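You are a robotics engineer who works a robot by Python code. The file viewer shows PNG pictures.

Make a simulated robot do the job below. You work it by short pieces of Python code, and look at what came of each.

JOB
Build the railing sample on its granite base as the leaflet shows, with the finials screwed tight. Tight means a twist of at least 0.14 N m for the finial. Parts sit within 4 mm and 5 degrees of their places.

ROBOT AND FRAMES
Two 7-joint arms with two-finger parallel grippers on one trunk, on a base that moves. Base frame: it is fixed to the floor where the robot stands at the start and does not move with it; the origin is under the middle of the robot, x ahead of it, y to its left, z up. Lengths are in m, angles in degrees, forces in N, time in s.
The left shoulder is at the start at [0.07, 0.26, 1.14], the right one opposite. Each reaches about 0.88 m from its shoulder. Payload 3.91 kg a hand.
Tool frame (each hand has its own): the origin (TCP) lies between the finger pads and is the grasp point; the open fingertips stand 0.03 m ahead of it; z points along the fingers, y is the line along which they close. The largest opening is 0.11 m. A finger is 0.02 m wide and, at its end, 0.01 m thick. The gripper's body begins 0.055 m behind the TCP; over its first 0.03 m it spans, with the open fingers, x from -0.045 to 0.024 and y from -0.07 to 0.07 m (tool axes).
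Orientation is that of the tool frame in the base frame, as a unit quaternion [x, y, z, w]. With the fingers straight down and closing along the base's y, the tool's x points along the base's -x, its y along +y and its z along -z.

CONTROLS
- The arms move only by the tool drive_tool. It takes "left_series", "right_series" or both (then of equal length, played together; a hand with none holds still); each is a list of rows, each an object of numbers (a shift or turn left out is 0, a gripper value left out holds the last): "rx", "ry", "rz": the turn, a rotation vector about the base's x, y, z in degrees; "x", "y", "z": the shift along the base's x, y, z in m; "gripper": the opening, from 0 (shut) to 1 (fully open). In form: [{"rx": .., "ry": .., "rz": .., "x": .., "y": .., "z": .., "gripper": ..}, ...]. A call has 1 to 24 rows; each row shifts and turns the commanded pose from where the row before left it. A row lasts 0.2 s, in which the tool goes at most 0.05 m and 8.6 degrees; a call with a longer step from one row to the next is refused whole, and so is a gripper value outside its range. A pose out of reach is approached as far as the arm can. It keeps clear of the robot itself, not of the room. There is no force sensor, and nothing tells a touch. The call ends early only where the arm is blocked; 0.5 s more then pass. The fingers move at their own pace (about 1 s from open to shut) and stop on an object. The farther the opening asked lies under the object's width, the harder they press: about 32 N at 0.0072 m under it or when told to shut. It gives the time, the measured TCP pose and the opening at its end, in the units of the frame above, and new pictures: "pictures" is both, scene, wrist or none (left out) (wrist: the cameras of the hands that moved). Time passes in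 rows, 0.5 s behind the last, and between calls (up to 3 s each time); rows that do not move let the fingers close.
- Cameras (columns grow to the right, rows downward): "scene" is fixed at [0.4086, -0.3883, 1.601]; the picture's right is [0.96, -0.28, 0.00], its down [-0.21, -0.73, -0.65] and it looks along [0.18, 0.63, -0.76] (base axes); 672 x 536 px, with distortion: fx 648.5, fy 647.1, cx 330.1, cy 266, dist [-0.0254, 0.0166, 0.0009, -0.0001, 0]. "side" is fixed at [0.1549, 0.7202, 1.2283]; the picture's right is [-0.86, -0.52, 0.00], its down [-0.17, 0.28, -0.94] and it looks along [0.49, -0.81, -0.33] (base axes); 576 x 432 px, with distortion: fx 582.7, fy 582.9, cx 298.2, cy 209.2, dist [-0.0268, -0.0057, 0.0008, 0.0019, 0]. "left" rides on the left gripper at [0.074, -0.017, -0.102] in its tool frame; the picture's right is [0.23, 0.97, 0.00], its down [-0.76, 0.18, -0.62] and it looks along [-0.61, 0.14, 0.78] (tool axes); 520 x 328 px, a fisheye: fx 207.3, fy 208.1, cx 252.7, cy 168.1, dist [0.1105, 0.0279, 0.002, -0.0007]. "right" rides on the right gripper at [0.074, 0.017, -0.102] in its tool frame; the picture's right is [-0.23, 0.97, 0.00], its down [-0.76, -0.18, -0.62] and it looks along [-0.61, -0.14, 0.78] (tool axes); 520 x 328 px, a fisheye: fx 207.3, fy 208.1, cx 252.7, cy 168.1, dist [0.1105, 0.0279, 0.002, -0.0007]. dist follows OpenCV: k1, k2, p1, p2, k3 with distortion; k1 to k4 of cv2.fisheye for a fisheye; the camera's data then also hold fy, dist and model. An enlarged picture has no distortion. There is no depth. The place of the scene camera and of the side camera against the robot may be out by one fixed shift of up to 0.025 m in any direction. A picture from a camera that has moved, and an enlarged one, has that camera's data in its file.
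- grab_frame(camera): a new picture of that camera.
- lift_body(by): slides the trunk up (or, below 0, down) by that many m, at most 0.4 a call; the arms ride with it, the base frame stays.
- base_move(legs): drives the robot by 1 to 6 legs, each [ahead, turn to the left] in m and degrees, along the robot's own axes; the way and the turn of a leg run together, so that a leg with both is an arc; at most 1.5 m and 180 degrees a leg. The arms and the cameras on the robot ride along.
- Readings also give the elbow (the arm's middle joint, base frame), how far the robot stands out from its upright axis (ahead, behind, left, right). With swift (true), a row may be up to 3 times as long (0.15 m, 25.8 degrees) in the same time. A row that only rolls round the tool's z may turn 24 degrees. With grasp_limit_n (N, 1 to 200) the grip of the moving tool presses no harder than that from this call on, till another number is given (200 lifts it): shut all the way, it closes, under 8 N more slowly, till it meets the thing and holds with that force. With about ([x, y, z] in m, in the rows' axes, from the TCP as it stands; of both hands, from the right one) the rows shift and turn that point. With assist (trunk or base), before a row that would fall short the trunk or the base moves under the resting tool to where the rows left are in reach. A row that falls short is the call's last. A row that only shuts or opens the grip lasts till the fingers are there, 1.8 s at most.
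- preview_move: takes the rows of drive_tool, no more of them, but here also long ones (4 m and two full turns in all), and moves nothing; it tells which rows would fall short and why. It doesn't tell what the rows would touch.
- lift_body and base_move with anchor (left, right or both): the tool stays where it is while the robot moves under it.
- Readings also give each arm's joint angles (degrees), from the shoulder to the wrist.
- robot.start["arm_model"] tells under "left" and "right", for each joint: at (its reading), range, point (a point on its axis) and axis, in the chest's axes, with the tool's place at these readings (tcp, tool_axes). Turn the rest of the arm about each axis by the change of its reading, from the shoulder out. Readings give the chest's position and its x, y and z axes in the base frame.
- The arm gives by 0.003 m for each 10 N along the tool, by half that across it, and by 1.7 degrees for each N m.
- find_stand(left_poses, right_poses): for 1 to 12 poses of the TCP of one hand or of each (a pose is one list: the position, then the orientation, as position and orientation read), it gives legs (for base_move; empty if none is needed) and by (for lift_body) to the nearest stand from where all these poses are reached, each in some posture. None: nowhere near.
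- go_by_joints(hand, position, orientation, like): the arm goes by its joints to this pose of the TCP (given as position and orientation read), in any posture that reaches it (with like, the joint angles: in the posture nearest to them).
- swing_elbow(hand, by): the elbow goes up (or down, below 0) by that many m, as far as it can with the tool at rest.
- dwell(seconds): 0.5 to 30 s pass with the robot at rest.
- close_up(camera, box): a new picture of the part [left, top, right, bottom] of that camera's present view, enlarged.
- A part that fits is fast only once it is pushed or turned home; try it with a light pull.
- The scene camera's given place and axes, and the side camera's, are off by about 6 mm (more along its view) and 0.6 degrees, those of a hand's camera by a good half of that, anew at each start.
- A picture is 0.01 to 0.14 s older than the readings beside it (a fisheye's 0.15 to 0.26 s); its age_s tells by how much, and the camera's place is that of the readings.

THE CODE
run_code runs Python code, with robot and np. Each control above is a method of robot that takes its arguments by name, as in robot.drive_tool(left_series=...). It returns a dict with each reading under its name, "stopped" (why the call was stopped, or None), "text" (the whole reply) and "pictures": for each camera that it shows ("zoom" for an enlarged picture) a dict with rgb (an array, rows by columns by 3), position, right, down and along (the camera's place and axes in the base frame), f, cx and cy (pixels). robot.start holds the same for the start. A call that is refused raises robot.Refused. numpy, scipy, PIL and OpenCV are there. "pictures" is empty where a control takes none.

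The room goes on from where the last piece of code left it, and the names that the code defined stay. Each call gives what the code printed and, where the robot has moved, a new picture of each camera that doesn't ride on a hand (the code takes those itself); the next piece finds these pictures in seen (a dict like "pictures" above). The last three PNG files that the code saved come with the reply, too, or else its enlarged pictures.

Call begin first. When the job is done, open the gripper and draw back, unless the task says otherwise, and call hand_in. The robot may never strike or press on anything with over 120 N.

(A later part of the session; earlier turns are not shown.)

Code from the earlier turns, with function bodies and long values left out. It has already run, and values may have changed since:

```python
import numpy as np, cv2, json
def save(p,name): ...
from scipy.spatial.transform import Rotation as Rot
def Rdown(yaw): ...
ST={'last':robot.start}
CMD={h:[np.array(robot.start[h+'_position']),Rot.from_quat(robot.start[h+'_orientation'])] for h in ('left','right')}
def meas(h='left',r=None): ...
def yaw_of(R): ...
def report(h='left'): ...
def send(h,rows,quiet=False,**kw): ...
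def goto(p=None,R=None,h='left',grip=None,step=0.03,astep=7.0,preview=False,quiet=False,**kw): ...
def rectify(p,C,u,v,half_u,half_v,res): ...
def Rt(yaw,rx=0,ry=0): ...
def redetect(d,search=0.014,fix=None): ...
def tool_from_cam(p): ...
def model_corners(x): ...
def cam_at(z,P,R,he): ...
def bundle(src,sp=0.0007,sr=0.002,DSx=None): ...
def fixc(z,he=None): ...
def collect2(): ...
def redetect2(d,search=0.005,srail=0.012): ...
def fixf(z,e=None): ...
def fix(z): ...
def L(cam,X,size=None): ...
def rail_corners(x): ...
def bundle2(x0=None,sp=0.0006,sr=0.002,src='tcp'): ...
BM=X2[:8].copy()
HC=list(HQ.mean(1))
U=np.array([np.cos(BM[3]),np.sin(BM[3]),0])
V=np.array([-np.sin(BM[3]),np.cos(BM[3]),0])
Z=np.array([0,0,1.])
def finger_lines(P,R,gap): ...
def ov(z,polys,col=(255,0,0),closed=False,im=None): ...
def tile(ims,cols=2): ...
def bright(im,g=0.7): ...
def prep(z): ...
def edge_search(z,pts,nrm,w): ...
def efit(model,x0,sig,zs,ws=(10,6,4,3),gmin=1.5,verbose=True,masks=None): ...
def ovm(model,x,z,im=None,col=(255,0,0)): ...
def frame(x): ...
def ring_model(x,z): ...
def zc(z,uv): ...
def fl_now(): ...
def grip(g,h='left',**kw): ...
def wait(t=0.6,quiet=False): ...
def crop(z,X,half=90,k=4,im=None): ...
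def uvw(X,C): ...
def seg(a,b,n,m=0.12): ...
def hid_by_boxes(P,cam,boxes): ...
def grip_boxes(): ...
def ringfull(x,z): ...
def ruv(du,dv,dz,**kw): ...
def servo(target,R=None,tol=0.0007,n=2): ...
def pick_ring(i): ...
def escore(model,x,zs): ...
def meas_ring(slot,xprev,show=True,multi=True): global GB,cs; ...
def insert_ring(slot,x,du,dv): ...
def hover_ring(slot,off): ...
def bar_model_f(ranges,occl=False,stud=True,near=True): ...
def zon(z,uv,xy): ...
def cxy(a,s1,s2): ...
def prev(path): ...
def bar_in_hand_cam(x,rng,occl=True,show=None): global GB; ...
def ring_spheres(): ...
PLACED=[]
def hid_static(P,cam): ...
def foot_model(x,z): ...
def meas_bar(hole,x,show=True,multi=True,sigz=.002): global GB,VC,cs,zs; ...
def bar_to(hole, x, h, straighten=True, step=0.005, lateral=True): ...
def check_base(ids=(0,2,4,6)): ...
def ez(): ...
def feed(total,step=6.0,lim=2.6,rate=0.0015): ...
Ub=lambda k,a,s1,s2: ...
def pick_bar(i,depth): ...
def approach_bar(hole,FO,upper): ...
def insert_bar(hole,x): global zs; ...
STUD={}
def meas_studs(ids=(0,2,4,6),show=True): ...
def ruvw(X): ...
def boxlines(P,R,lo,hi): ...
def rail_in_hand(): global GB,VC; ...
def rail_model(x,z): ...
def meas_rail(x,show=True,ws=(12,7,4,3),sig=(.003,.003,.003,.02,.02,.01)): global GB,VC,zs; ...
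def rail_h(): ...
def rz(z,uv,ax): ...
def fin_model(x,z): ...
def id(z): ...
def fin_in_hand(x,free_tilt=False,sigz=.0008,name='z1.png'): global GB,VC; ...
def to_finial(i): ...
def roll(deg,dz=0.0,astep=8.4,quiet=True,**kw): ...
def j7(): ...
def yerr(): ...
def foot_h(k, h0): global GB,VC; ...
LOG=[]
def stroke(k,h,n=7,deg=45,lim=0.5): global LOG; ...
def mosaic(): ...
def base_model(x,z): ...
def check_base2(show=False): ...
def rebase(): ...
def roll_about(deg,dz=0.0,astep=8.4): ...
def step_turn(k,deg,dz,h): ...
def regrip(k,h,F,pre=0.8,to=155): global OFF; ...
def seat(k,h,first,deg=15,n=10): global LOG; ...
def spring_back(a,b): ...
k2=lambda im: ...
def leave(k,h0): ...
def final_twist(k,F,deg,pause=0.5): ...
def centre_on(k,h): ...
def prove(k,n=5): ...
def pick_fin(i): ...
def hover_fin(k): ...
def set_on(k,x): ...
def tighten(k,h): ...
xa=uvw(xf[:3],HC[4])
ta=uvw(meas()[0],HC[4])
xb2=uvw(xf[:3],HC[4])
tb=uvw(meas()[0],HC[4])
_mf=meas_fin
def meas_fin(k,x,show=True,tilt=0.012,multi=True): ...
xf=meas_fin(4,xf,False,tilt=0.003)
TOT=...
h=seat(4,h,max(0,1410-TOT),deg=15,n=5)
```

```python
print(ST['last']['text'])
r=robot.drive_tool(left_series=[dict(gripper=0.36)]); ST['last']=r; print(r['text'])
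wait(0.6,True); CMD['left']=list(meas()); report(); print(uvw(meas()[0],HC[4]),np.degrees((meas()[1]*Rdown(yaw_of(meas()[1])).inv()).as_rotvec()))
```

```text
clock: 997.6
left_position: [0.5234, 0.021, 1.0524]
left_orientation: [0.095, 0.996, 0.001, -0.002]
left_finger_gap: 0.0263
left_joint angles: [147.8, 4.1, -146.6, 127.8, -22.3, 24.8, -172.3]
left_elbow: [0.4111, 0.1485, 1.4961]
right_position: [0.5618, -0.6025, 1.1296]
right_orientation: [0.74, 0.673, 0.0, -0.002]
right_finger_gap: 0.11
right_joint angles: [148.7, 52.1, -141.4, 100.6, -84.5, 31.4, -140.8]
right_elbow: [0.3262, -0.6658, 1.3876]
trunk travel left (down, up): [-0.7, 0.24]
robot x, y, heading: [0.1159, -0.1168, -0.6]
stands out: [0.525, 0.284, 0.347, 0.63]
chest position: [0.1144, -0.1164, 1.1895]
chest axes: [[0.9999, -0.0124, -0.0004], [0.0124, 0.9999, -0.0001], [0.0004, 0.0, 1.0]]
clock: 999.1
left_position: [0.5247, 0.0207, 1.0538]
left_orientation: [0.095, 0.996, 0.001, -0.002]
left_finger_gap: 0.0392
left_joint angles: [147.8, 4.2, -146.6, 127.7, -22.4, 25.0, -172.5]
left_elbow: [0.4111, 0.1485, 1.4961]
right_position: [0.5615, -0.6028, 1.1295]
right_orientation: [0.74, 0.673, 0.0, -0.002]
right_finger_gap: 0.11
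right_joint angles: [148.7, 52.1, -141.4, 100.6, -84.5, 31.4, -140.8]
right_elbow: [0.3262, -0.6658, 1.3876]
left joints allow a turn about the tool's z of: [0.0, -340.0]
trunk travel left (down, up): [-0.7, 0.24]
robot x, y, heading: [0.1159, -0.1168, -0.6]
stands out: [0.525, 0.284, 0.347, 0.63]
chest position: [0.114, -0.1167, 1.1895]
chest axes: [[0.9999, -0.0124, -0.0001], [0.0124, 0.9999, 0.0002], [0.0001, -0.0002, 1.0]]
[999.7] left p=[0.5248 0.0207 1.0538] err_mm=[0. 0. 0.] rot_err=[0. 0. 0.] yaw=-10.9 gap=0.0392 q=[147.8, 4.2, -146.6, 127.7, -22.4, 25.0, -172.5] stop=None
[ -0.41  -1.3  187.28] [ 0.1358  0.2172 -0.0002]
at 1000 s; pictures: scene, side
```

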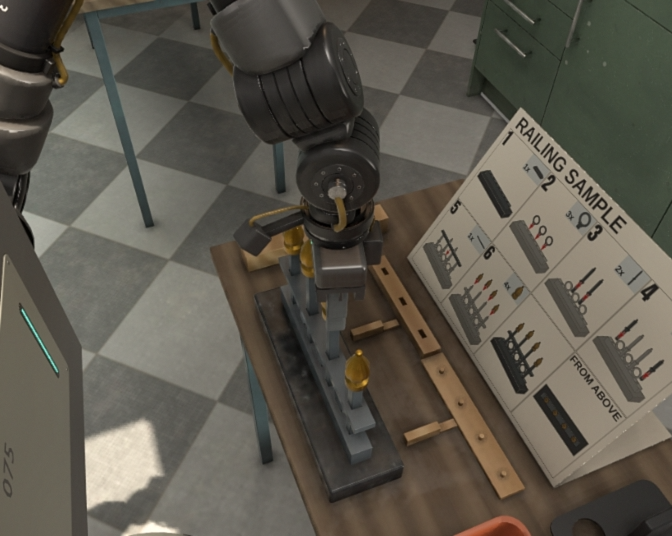

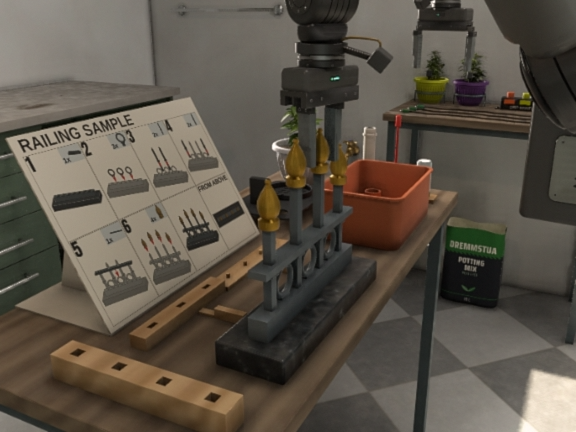

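```python
roll(20); wait(0.6); assert abs(yerr())<1.5 and np.abs(meas()[0]-CMD['left'][0]).max()<0.004
roll(150-j7()); wait(0.6); assert abs(yerr())<1.5
centre_on(4,146.6); OFF=np.zeros(3)
send('left',[dict(gripper=0.0)],quiet=True,grasp_limit_n=20); wait(0.5); ruv(0,0,-0.5,quiet=True)
h=seat(4,146.6,210,deg=15,n=6)
```

```text
[1001.4] left p=[0.5248 0.0209 1.0538] err_mm=[0.  0.2 0. ] rot_err=[ 0.04 -0.01 -0.04] yaw=9.1 gap=0.0392 q=[142.8, 10.6, -137.0, 127.7, -34.7, 24.4, -153.4] stop=None
[1010.2] left p=[0.5248 0.0207 1.0531] err_mm=[ 0.   0.  -0.7] rot_err=[-0.13 -0.14  0.11] yaw=-47.4 gap=0.0392 q=[132.1, 18.4, -119.4, 127.5, -54.9, 23.4, 149.2] stop=None
score 0.69 foot in tool [-1.08  1.56 41.71] knob in tool [ -1.04   1.67 -15.29] uvw [  1.94   0.18 -41.71]
score 0.75 foot in tool [-0.52  0.03 42.57] knob in tool [ -0.47   0.14 -14.43] uvw [  0.39  -0.31 -42.57]
[1012.8] left p=[0.526  0.021  1.0547] err_mm=[ 0.1 -0.7 -0.4] rot_err=[-0.04  0.07 -0.15] yaw=-47.6 gap=0.0257 q=[132.2, 18.4, -119.5, 127.0, -55.1, 23.8, 148.7] stop=None
j7   -60.7 foot 145.63 err [-0.4   1.12 -1.09] yawlag -0.00 gap 0.0257
j7   -75.9 foot 145.67 err [ 0.1   1.08 -1.07] yawlag 0.23 gap 0.0257
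j7   -90.7 foot 145.76 err [0.34 0.35 0.85] yawlag 0.34 gap 0.0257
j7  -105.8 foot 145.57 err [ 0.31 -0.04  0.97] yawlag 0.14 gap 0.0256
j7  -120.5 foot 145.48 err [0.12 0.07 1.09] yawlag 0.42 gap 0.0258
j7  -135.6 foot 145.43 err [1.76 0.54 0.11] yawlag 0.62 gap 0.0262
at 1027 s; pictures: scene, side, z3.png, z1.png, z2.png
```

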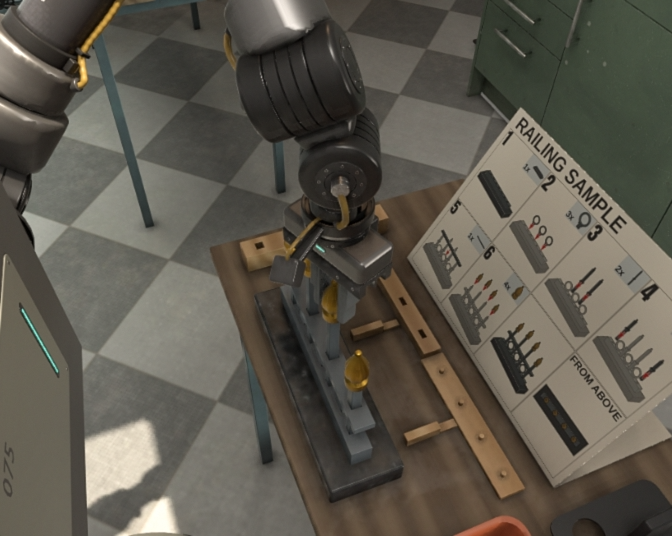

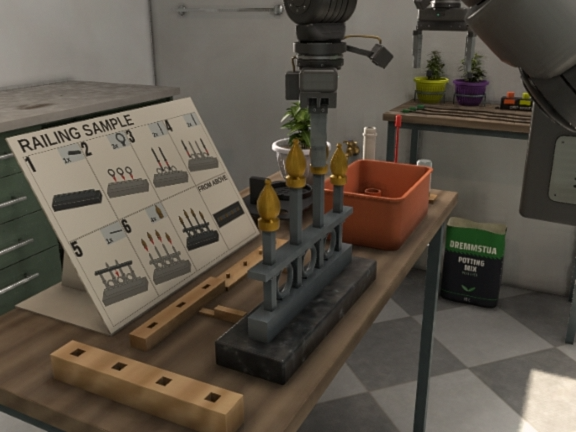

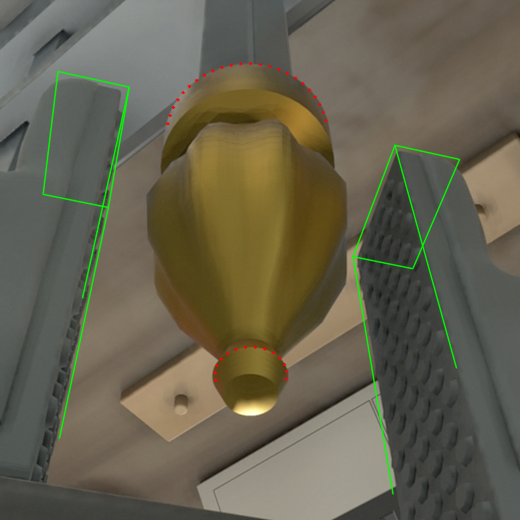

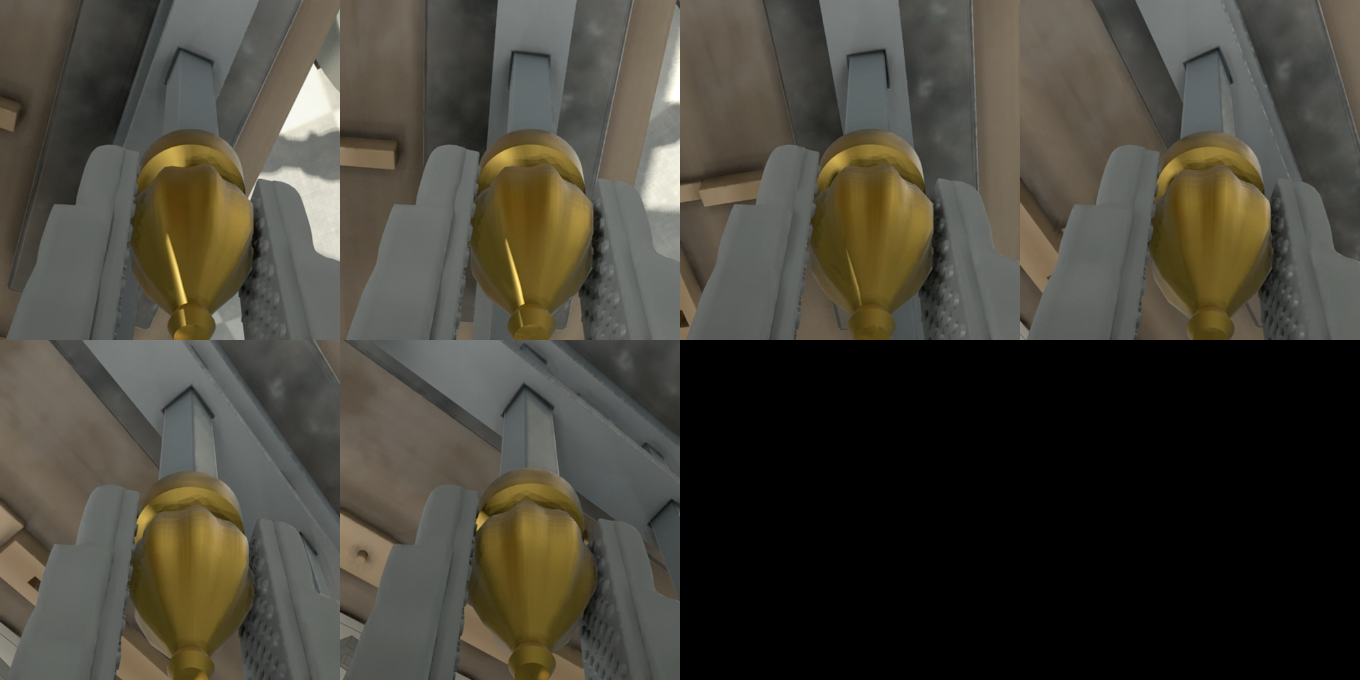

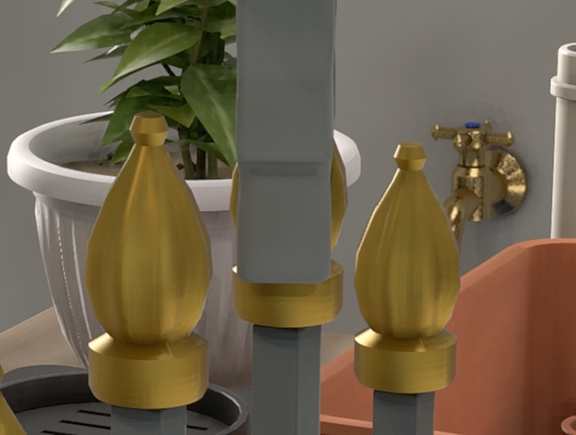

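```python
tighten(4,145.5)
```

```text
score 0.72 foot in tool [-0.96  0.7  44.14] knob in tool [ -0.96   0.7  -12.86] uvw [ -0.29   1.15 -44.14]
score 0.72 foot in tool [-1.25  0.48 42.65] knob in tool [ -1.34   0.41 -14.35] uvw [  0.1    1.38 -42.65]
gap 0.0257 readings: yaw lag 0.92->0.00, j7 -96.8->-97.7; camera spring-back [ 0.004  0.024 -1.014] shift [-1.7  0.3 -0.5] (n 229, err 0.005) => twist 0.596 N m
[np.float64(0.5964473482019811)]
at 1037 s; pictures: scene, side, z3.png
```

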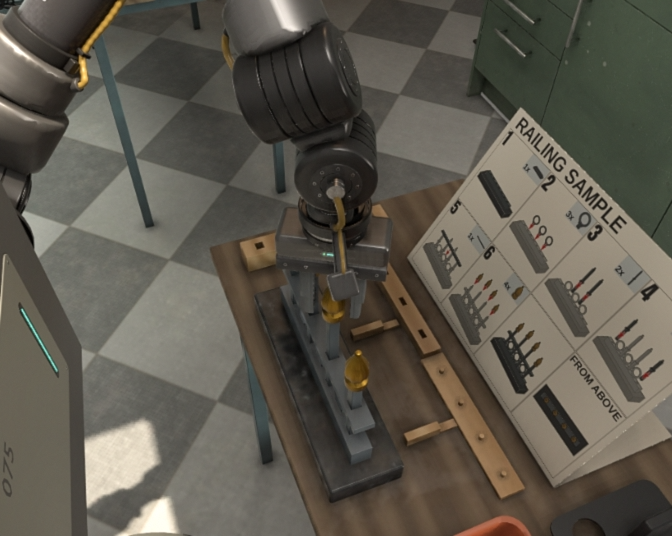

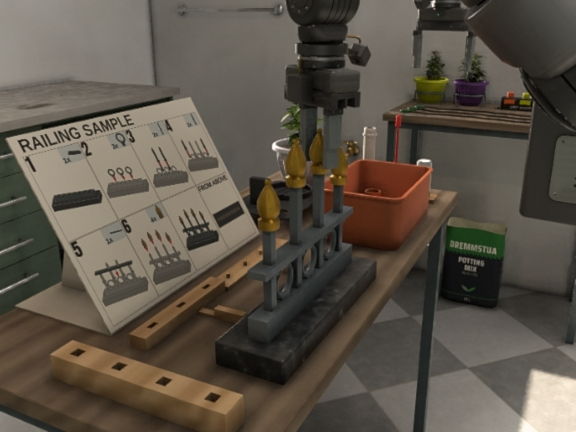

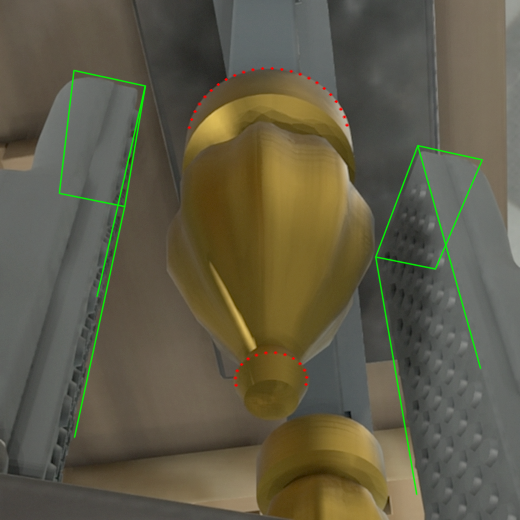

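```python
leave(4,0.145); goto((0.57,0.15,1.15),Rdown(95),quiet=True); goto((0.60,0.30,1.15),grip=1.0,quiet=True); wait(1.0)
for k in(0,2,4,6):
    x=meas_fin(k,np.r_[HC[k]+(0.1105 if k in(0,6) else 0.1455)*Z,0,0,0],False)
xl=meas_rail(np.r_[HC[3]+0.064*Z,0,0,BM[3]],False)
def ring_static(x,z):
    P,T,vis=ring_model(x,z); Rb=Rot.from_rotvec([0,0,BM[3]])
    bx=[(HC[k],Rb,(-.0075,-.0075,0),(.0075,.0075,h)) for k,h in PLACED]+[(HC[k],Rb,(-.0105,-.0105,.045),(.0105,.0105,.055)) for k,h in PLACED]+[(HC[3],Rb,(-.0145,-.141,.053),(.0145,.141,.065))]
    return P,T,vis&hid_by_boxes(P,z['position'],bx)
ims=[]
for s in(1,3,5):
    c=HC[s]+0.025*Z; zs=[L('side',c)]
    x=efit(ring_static,np.r_[c,0,0,BM[3],0.0209,0.004],[.001,.001,.002,.0,.03,.03,0,0],zs,ws=(6,4,3),verbose=False); print('ring',s,uvw(x[:3],HC[s]),np.degrees(x[3:6]-[0,0,BM[3]]).round(1)); ims.append(ovm(ring_static,x,zs[0]))
for k in(0,2,4,6):
    h=0.110 if k in(0,6) else 0.145; c=HC[k]+0.08*Z; zs=[L('scene',c),L('side',c)]
    m=bar_model_f([(0.068-h,(0.085 if k in(0,6) else 0.12)-h,16)],stud=False,near=False)
    x=efit(m,np.r_[HC[k]+h*Z,0,0,BM[3]-0.03,0.01205,0],[.002,.002,0,.005,.005,.06,0,0],zs,ws=(8,5,3,3),verbose=False); print('bar',k,uvw(x[:3],HC[k]),'turn',np.degrees(x[5]-BM[3]).round(1),round(escore(m,x,zs),2))
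ims.append(bright(L('side',HC[3]+0.08*Z,260)['rgb'])); save(tile(ims),'z1.png')
save(tile([bright(L('scene',HC[k]+0.064*Z)['rgb']) for k in(1,5)]),'z2.png')
```

```text
[1042.5] left p=[0.5997 0.3008 1.1516] err_mm=[-0.3  0.8  1.6] rot_err=[ 0.01 -0.16  0.11] yaw=95.1 gap=0.1099 q=[148.4, 42.5, -142.6, 100.6, -76.7, 37.3, -131.1] stop=None
score 0.63 foot [  0.01  -0.03 110.79] tilt [-0.1  -0.07] tcp [ 96.96 128.19 285.08] cmd [ 97.19 127.36 283.48] j7 -131.1
score 0.64 foot [  0.04   0.88 145.76] tilt [ 0.72 -0.08] tcp [ 96.96 199.99 285.08] cmd [ 97.19 199.17 283.48] j7 -131.1
score 0.48 foot [ -0.23   0.94 145.85] tilt [0.75 0.22] tcp [ 96.96 271.8  285.08] cmd [ 97.19 270.98 283.48] j7 -131.1
score 0.63 foot [  0.32   0.78 110.69] tilt [ 0.64 -0.38] tcp [ 96.96 343.6  285.08] cmd [ 97.19 342.78 283.48] j7 -131.1
  fit n [65, 104, 85, 111] med px [0.26, 0.35, 0.32, 0.33]
score 0.38 ang [-0.05  0.04  4.61] tcp [ 96.96 235.89 285.08] centre [-0.12  0.06 63.84]
   hole 0 underside [-0.05  0.05 54.75]
   hole 2 underside [-0.1   0.05 54.81]
   hole 4 underside [-0.15  0.05 54.88]
   hole 6 underside [-0.2   0.05 54.94]
ring 1 [ 0.44  0.01 24.81] [ 0.  -0.1  0. ]
ring 3 [ 0.07 -0.67 24.94] [ 0.   0.4 -0.5]
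ring 5 [-0.47  0.16 25.05] [ 0.  -0.   0.2]
bar 0 [  0.6   -1.03 110.  ] turn 5.7 0.72
bar 2 [ -0.19  -0.1  145.  ] turn -1.3 0.82
bar 4 [ -0.18   0.02 145.  ] turn -2.2 0.87
bar 6 [ -0.21  -0.23 110.  ] turn -1.0 0.91
at 1043 s; pictures: scene, side, z1.png, z2.png
```

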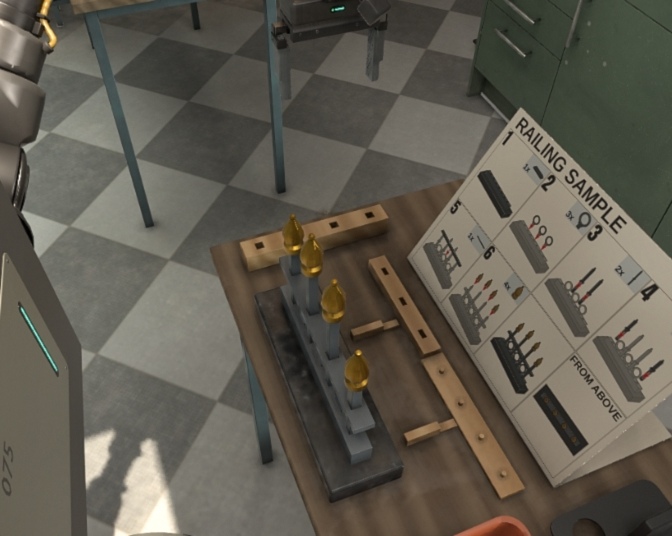

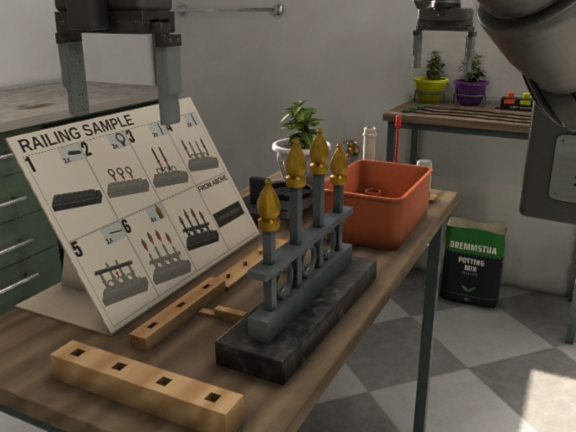

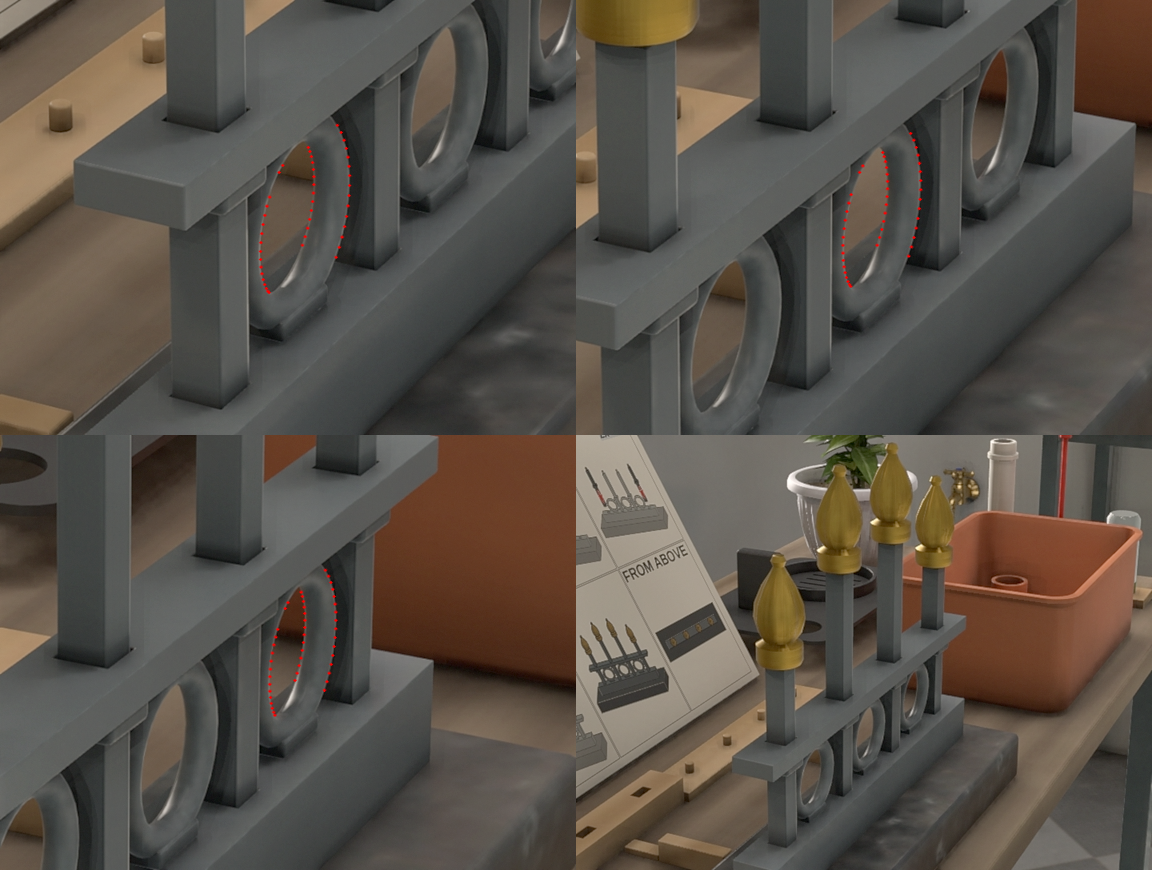

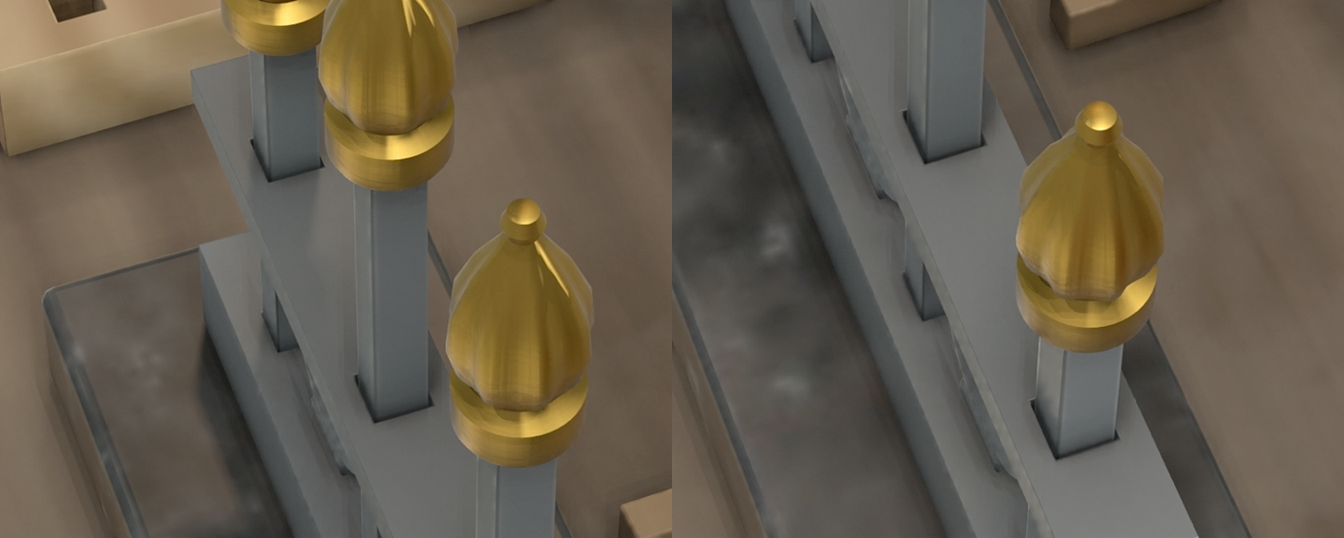

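```python
goto((0.52,0.27,1.14),quiet=True); roll(180); goto((HC[0][0]+0.01,HC[0][1]+0.03,1.12),quiet=True); wait(1.0)
c=HC[0]+0.064*Z; z=L('left',c,60); im,us,vs=rectify(z,c,U,-V,0.025,0.04,0.0001); save(bright(im),'z1.png')
m=bar_model_f([(0.068-0.11,0.10-0.11,20),(0.004-0.11,0.03-0.11,14)],stud=False,near=True); zs=[L('side',HC[0]+0.055*Z)]
x=efit(m,np.r_[HC[0]+0.11*Z,0,0,BM[3],0.01205,0],[.0004,.0004,0,.003,.003,.06,0,0],zs,ws=(6,4,3,3),verbose=False); print('bar 0 (side)',uvw(x[:3],HC[0]),'turn',np.degrees(x[5]-BM[3]).round(1)); save(ovm(m,x,zs[0]),'z2.png')
```

```text
[1050.7] left p=[0.5221 0.1943 1.1215] err_mm=[-1.4 -0.9  1.5] rot_err=[-0.08  0.08  0.11] yaw=-84.9 gap=0.1099 q=[146.2, 43.8, -127.0, 127.8, -71.1, 33.3, 82.3] stop=None
bar 0 (side) [  0.06  -0.5  110.  ] turn -0.6
at 1051 s; pictures: scene, side, z1.png, z2.png
```

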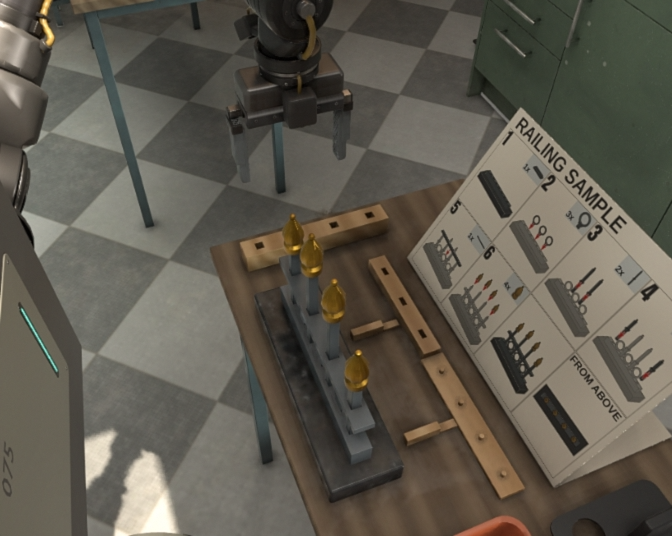

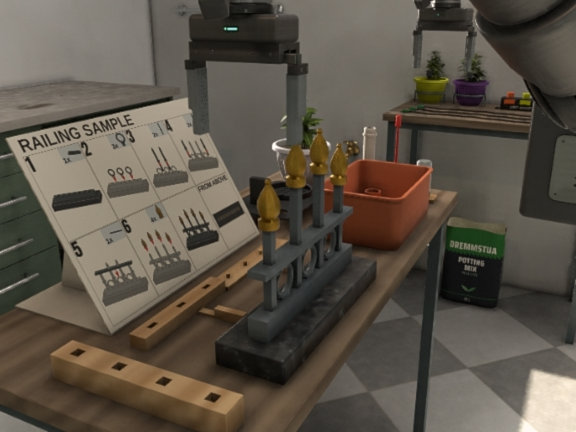

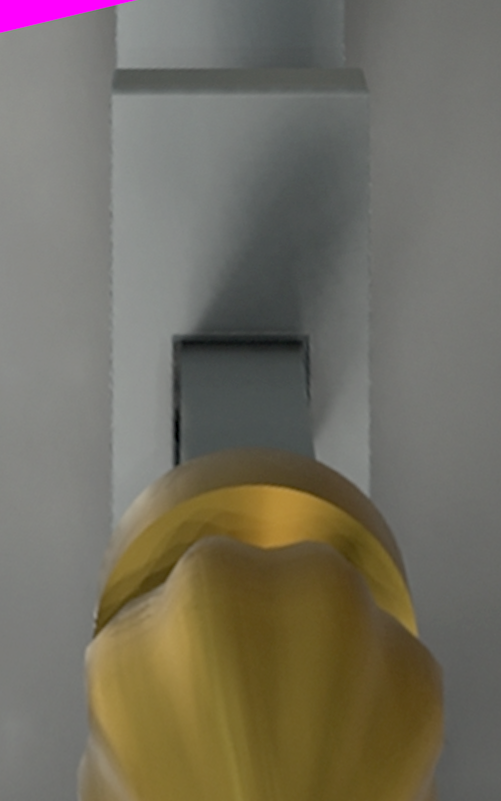

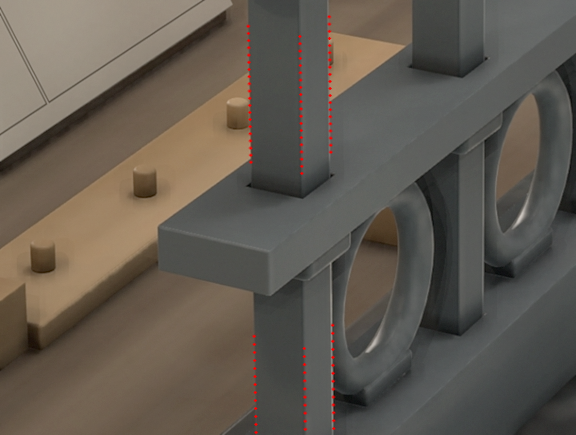

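```python
if prev([((0.58,0.36,1.16),None)]): goto((0.58,0.36,1.16),grip=1.0)
wait(2.0); save(bright(L('side',HC[3]+0.08*Z,280)['rgb']),'z1.png')
```

```text
every row is in reach
[1052.6] left p=[0.5785 0.3603 1.1619] err_mm=[-1.5  0.3  1.9] rot_err=[-0.08  0.08  0.11] yaw=-84.9 gap=0.1099 q=[152.0, 47.9, -145.1, 96.0, -84.8, 36.1, 36.1] stop=None
[1054.6] left p=[0.5787 0.36   1.1619] err_mm=[-1.3 -0.   1.9] rot_err=[-0.08  0.08  0.11] yaw=-84.9 gap=0.1099 q=[152.0, 47.8, -145.1, 96.0, -84.8, 36.1, 36.2] stop=None
at 1055 s; pictures: scene, side, z1.png
```

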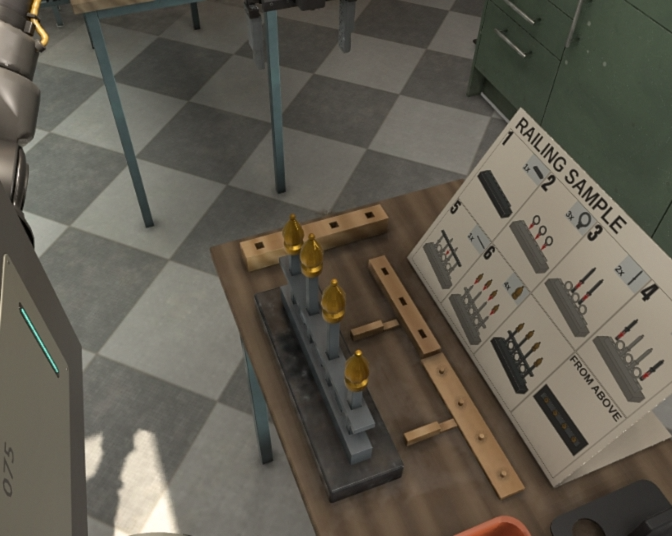

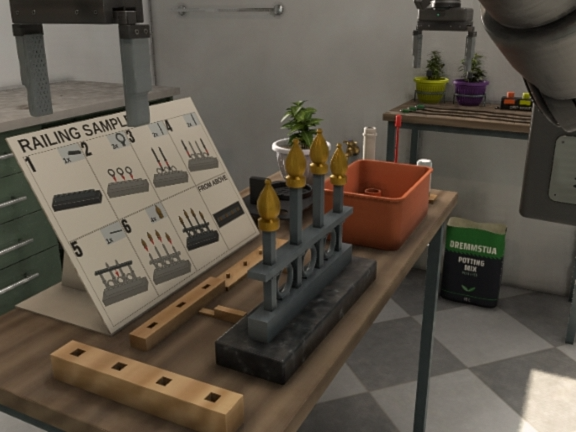

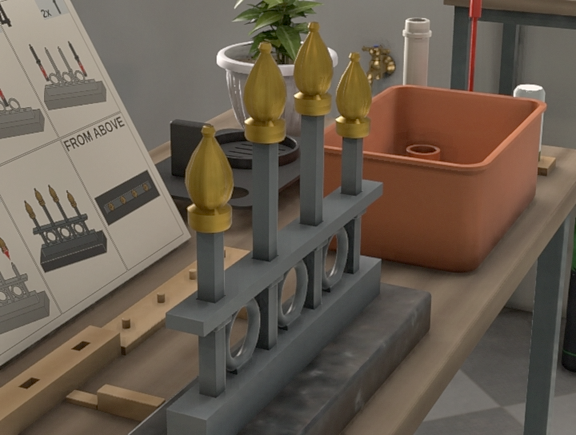

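Request:
hand_in()

```text
Handed in.
```

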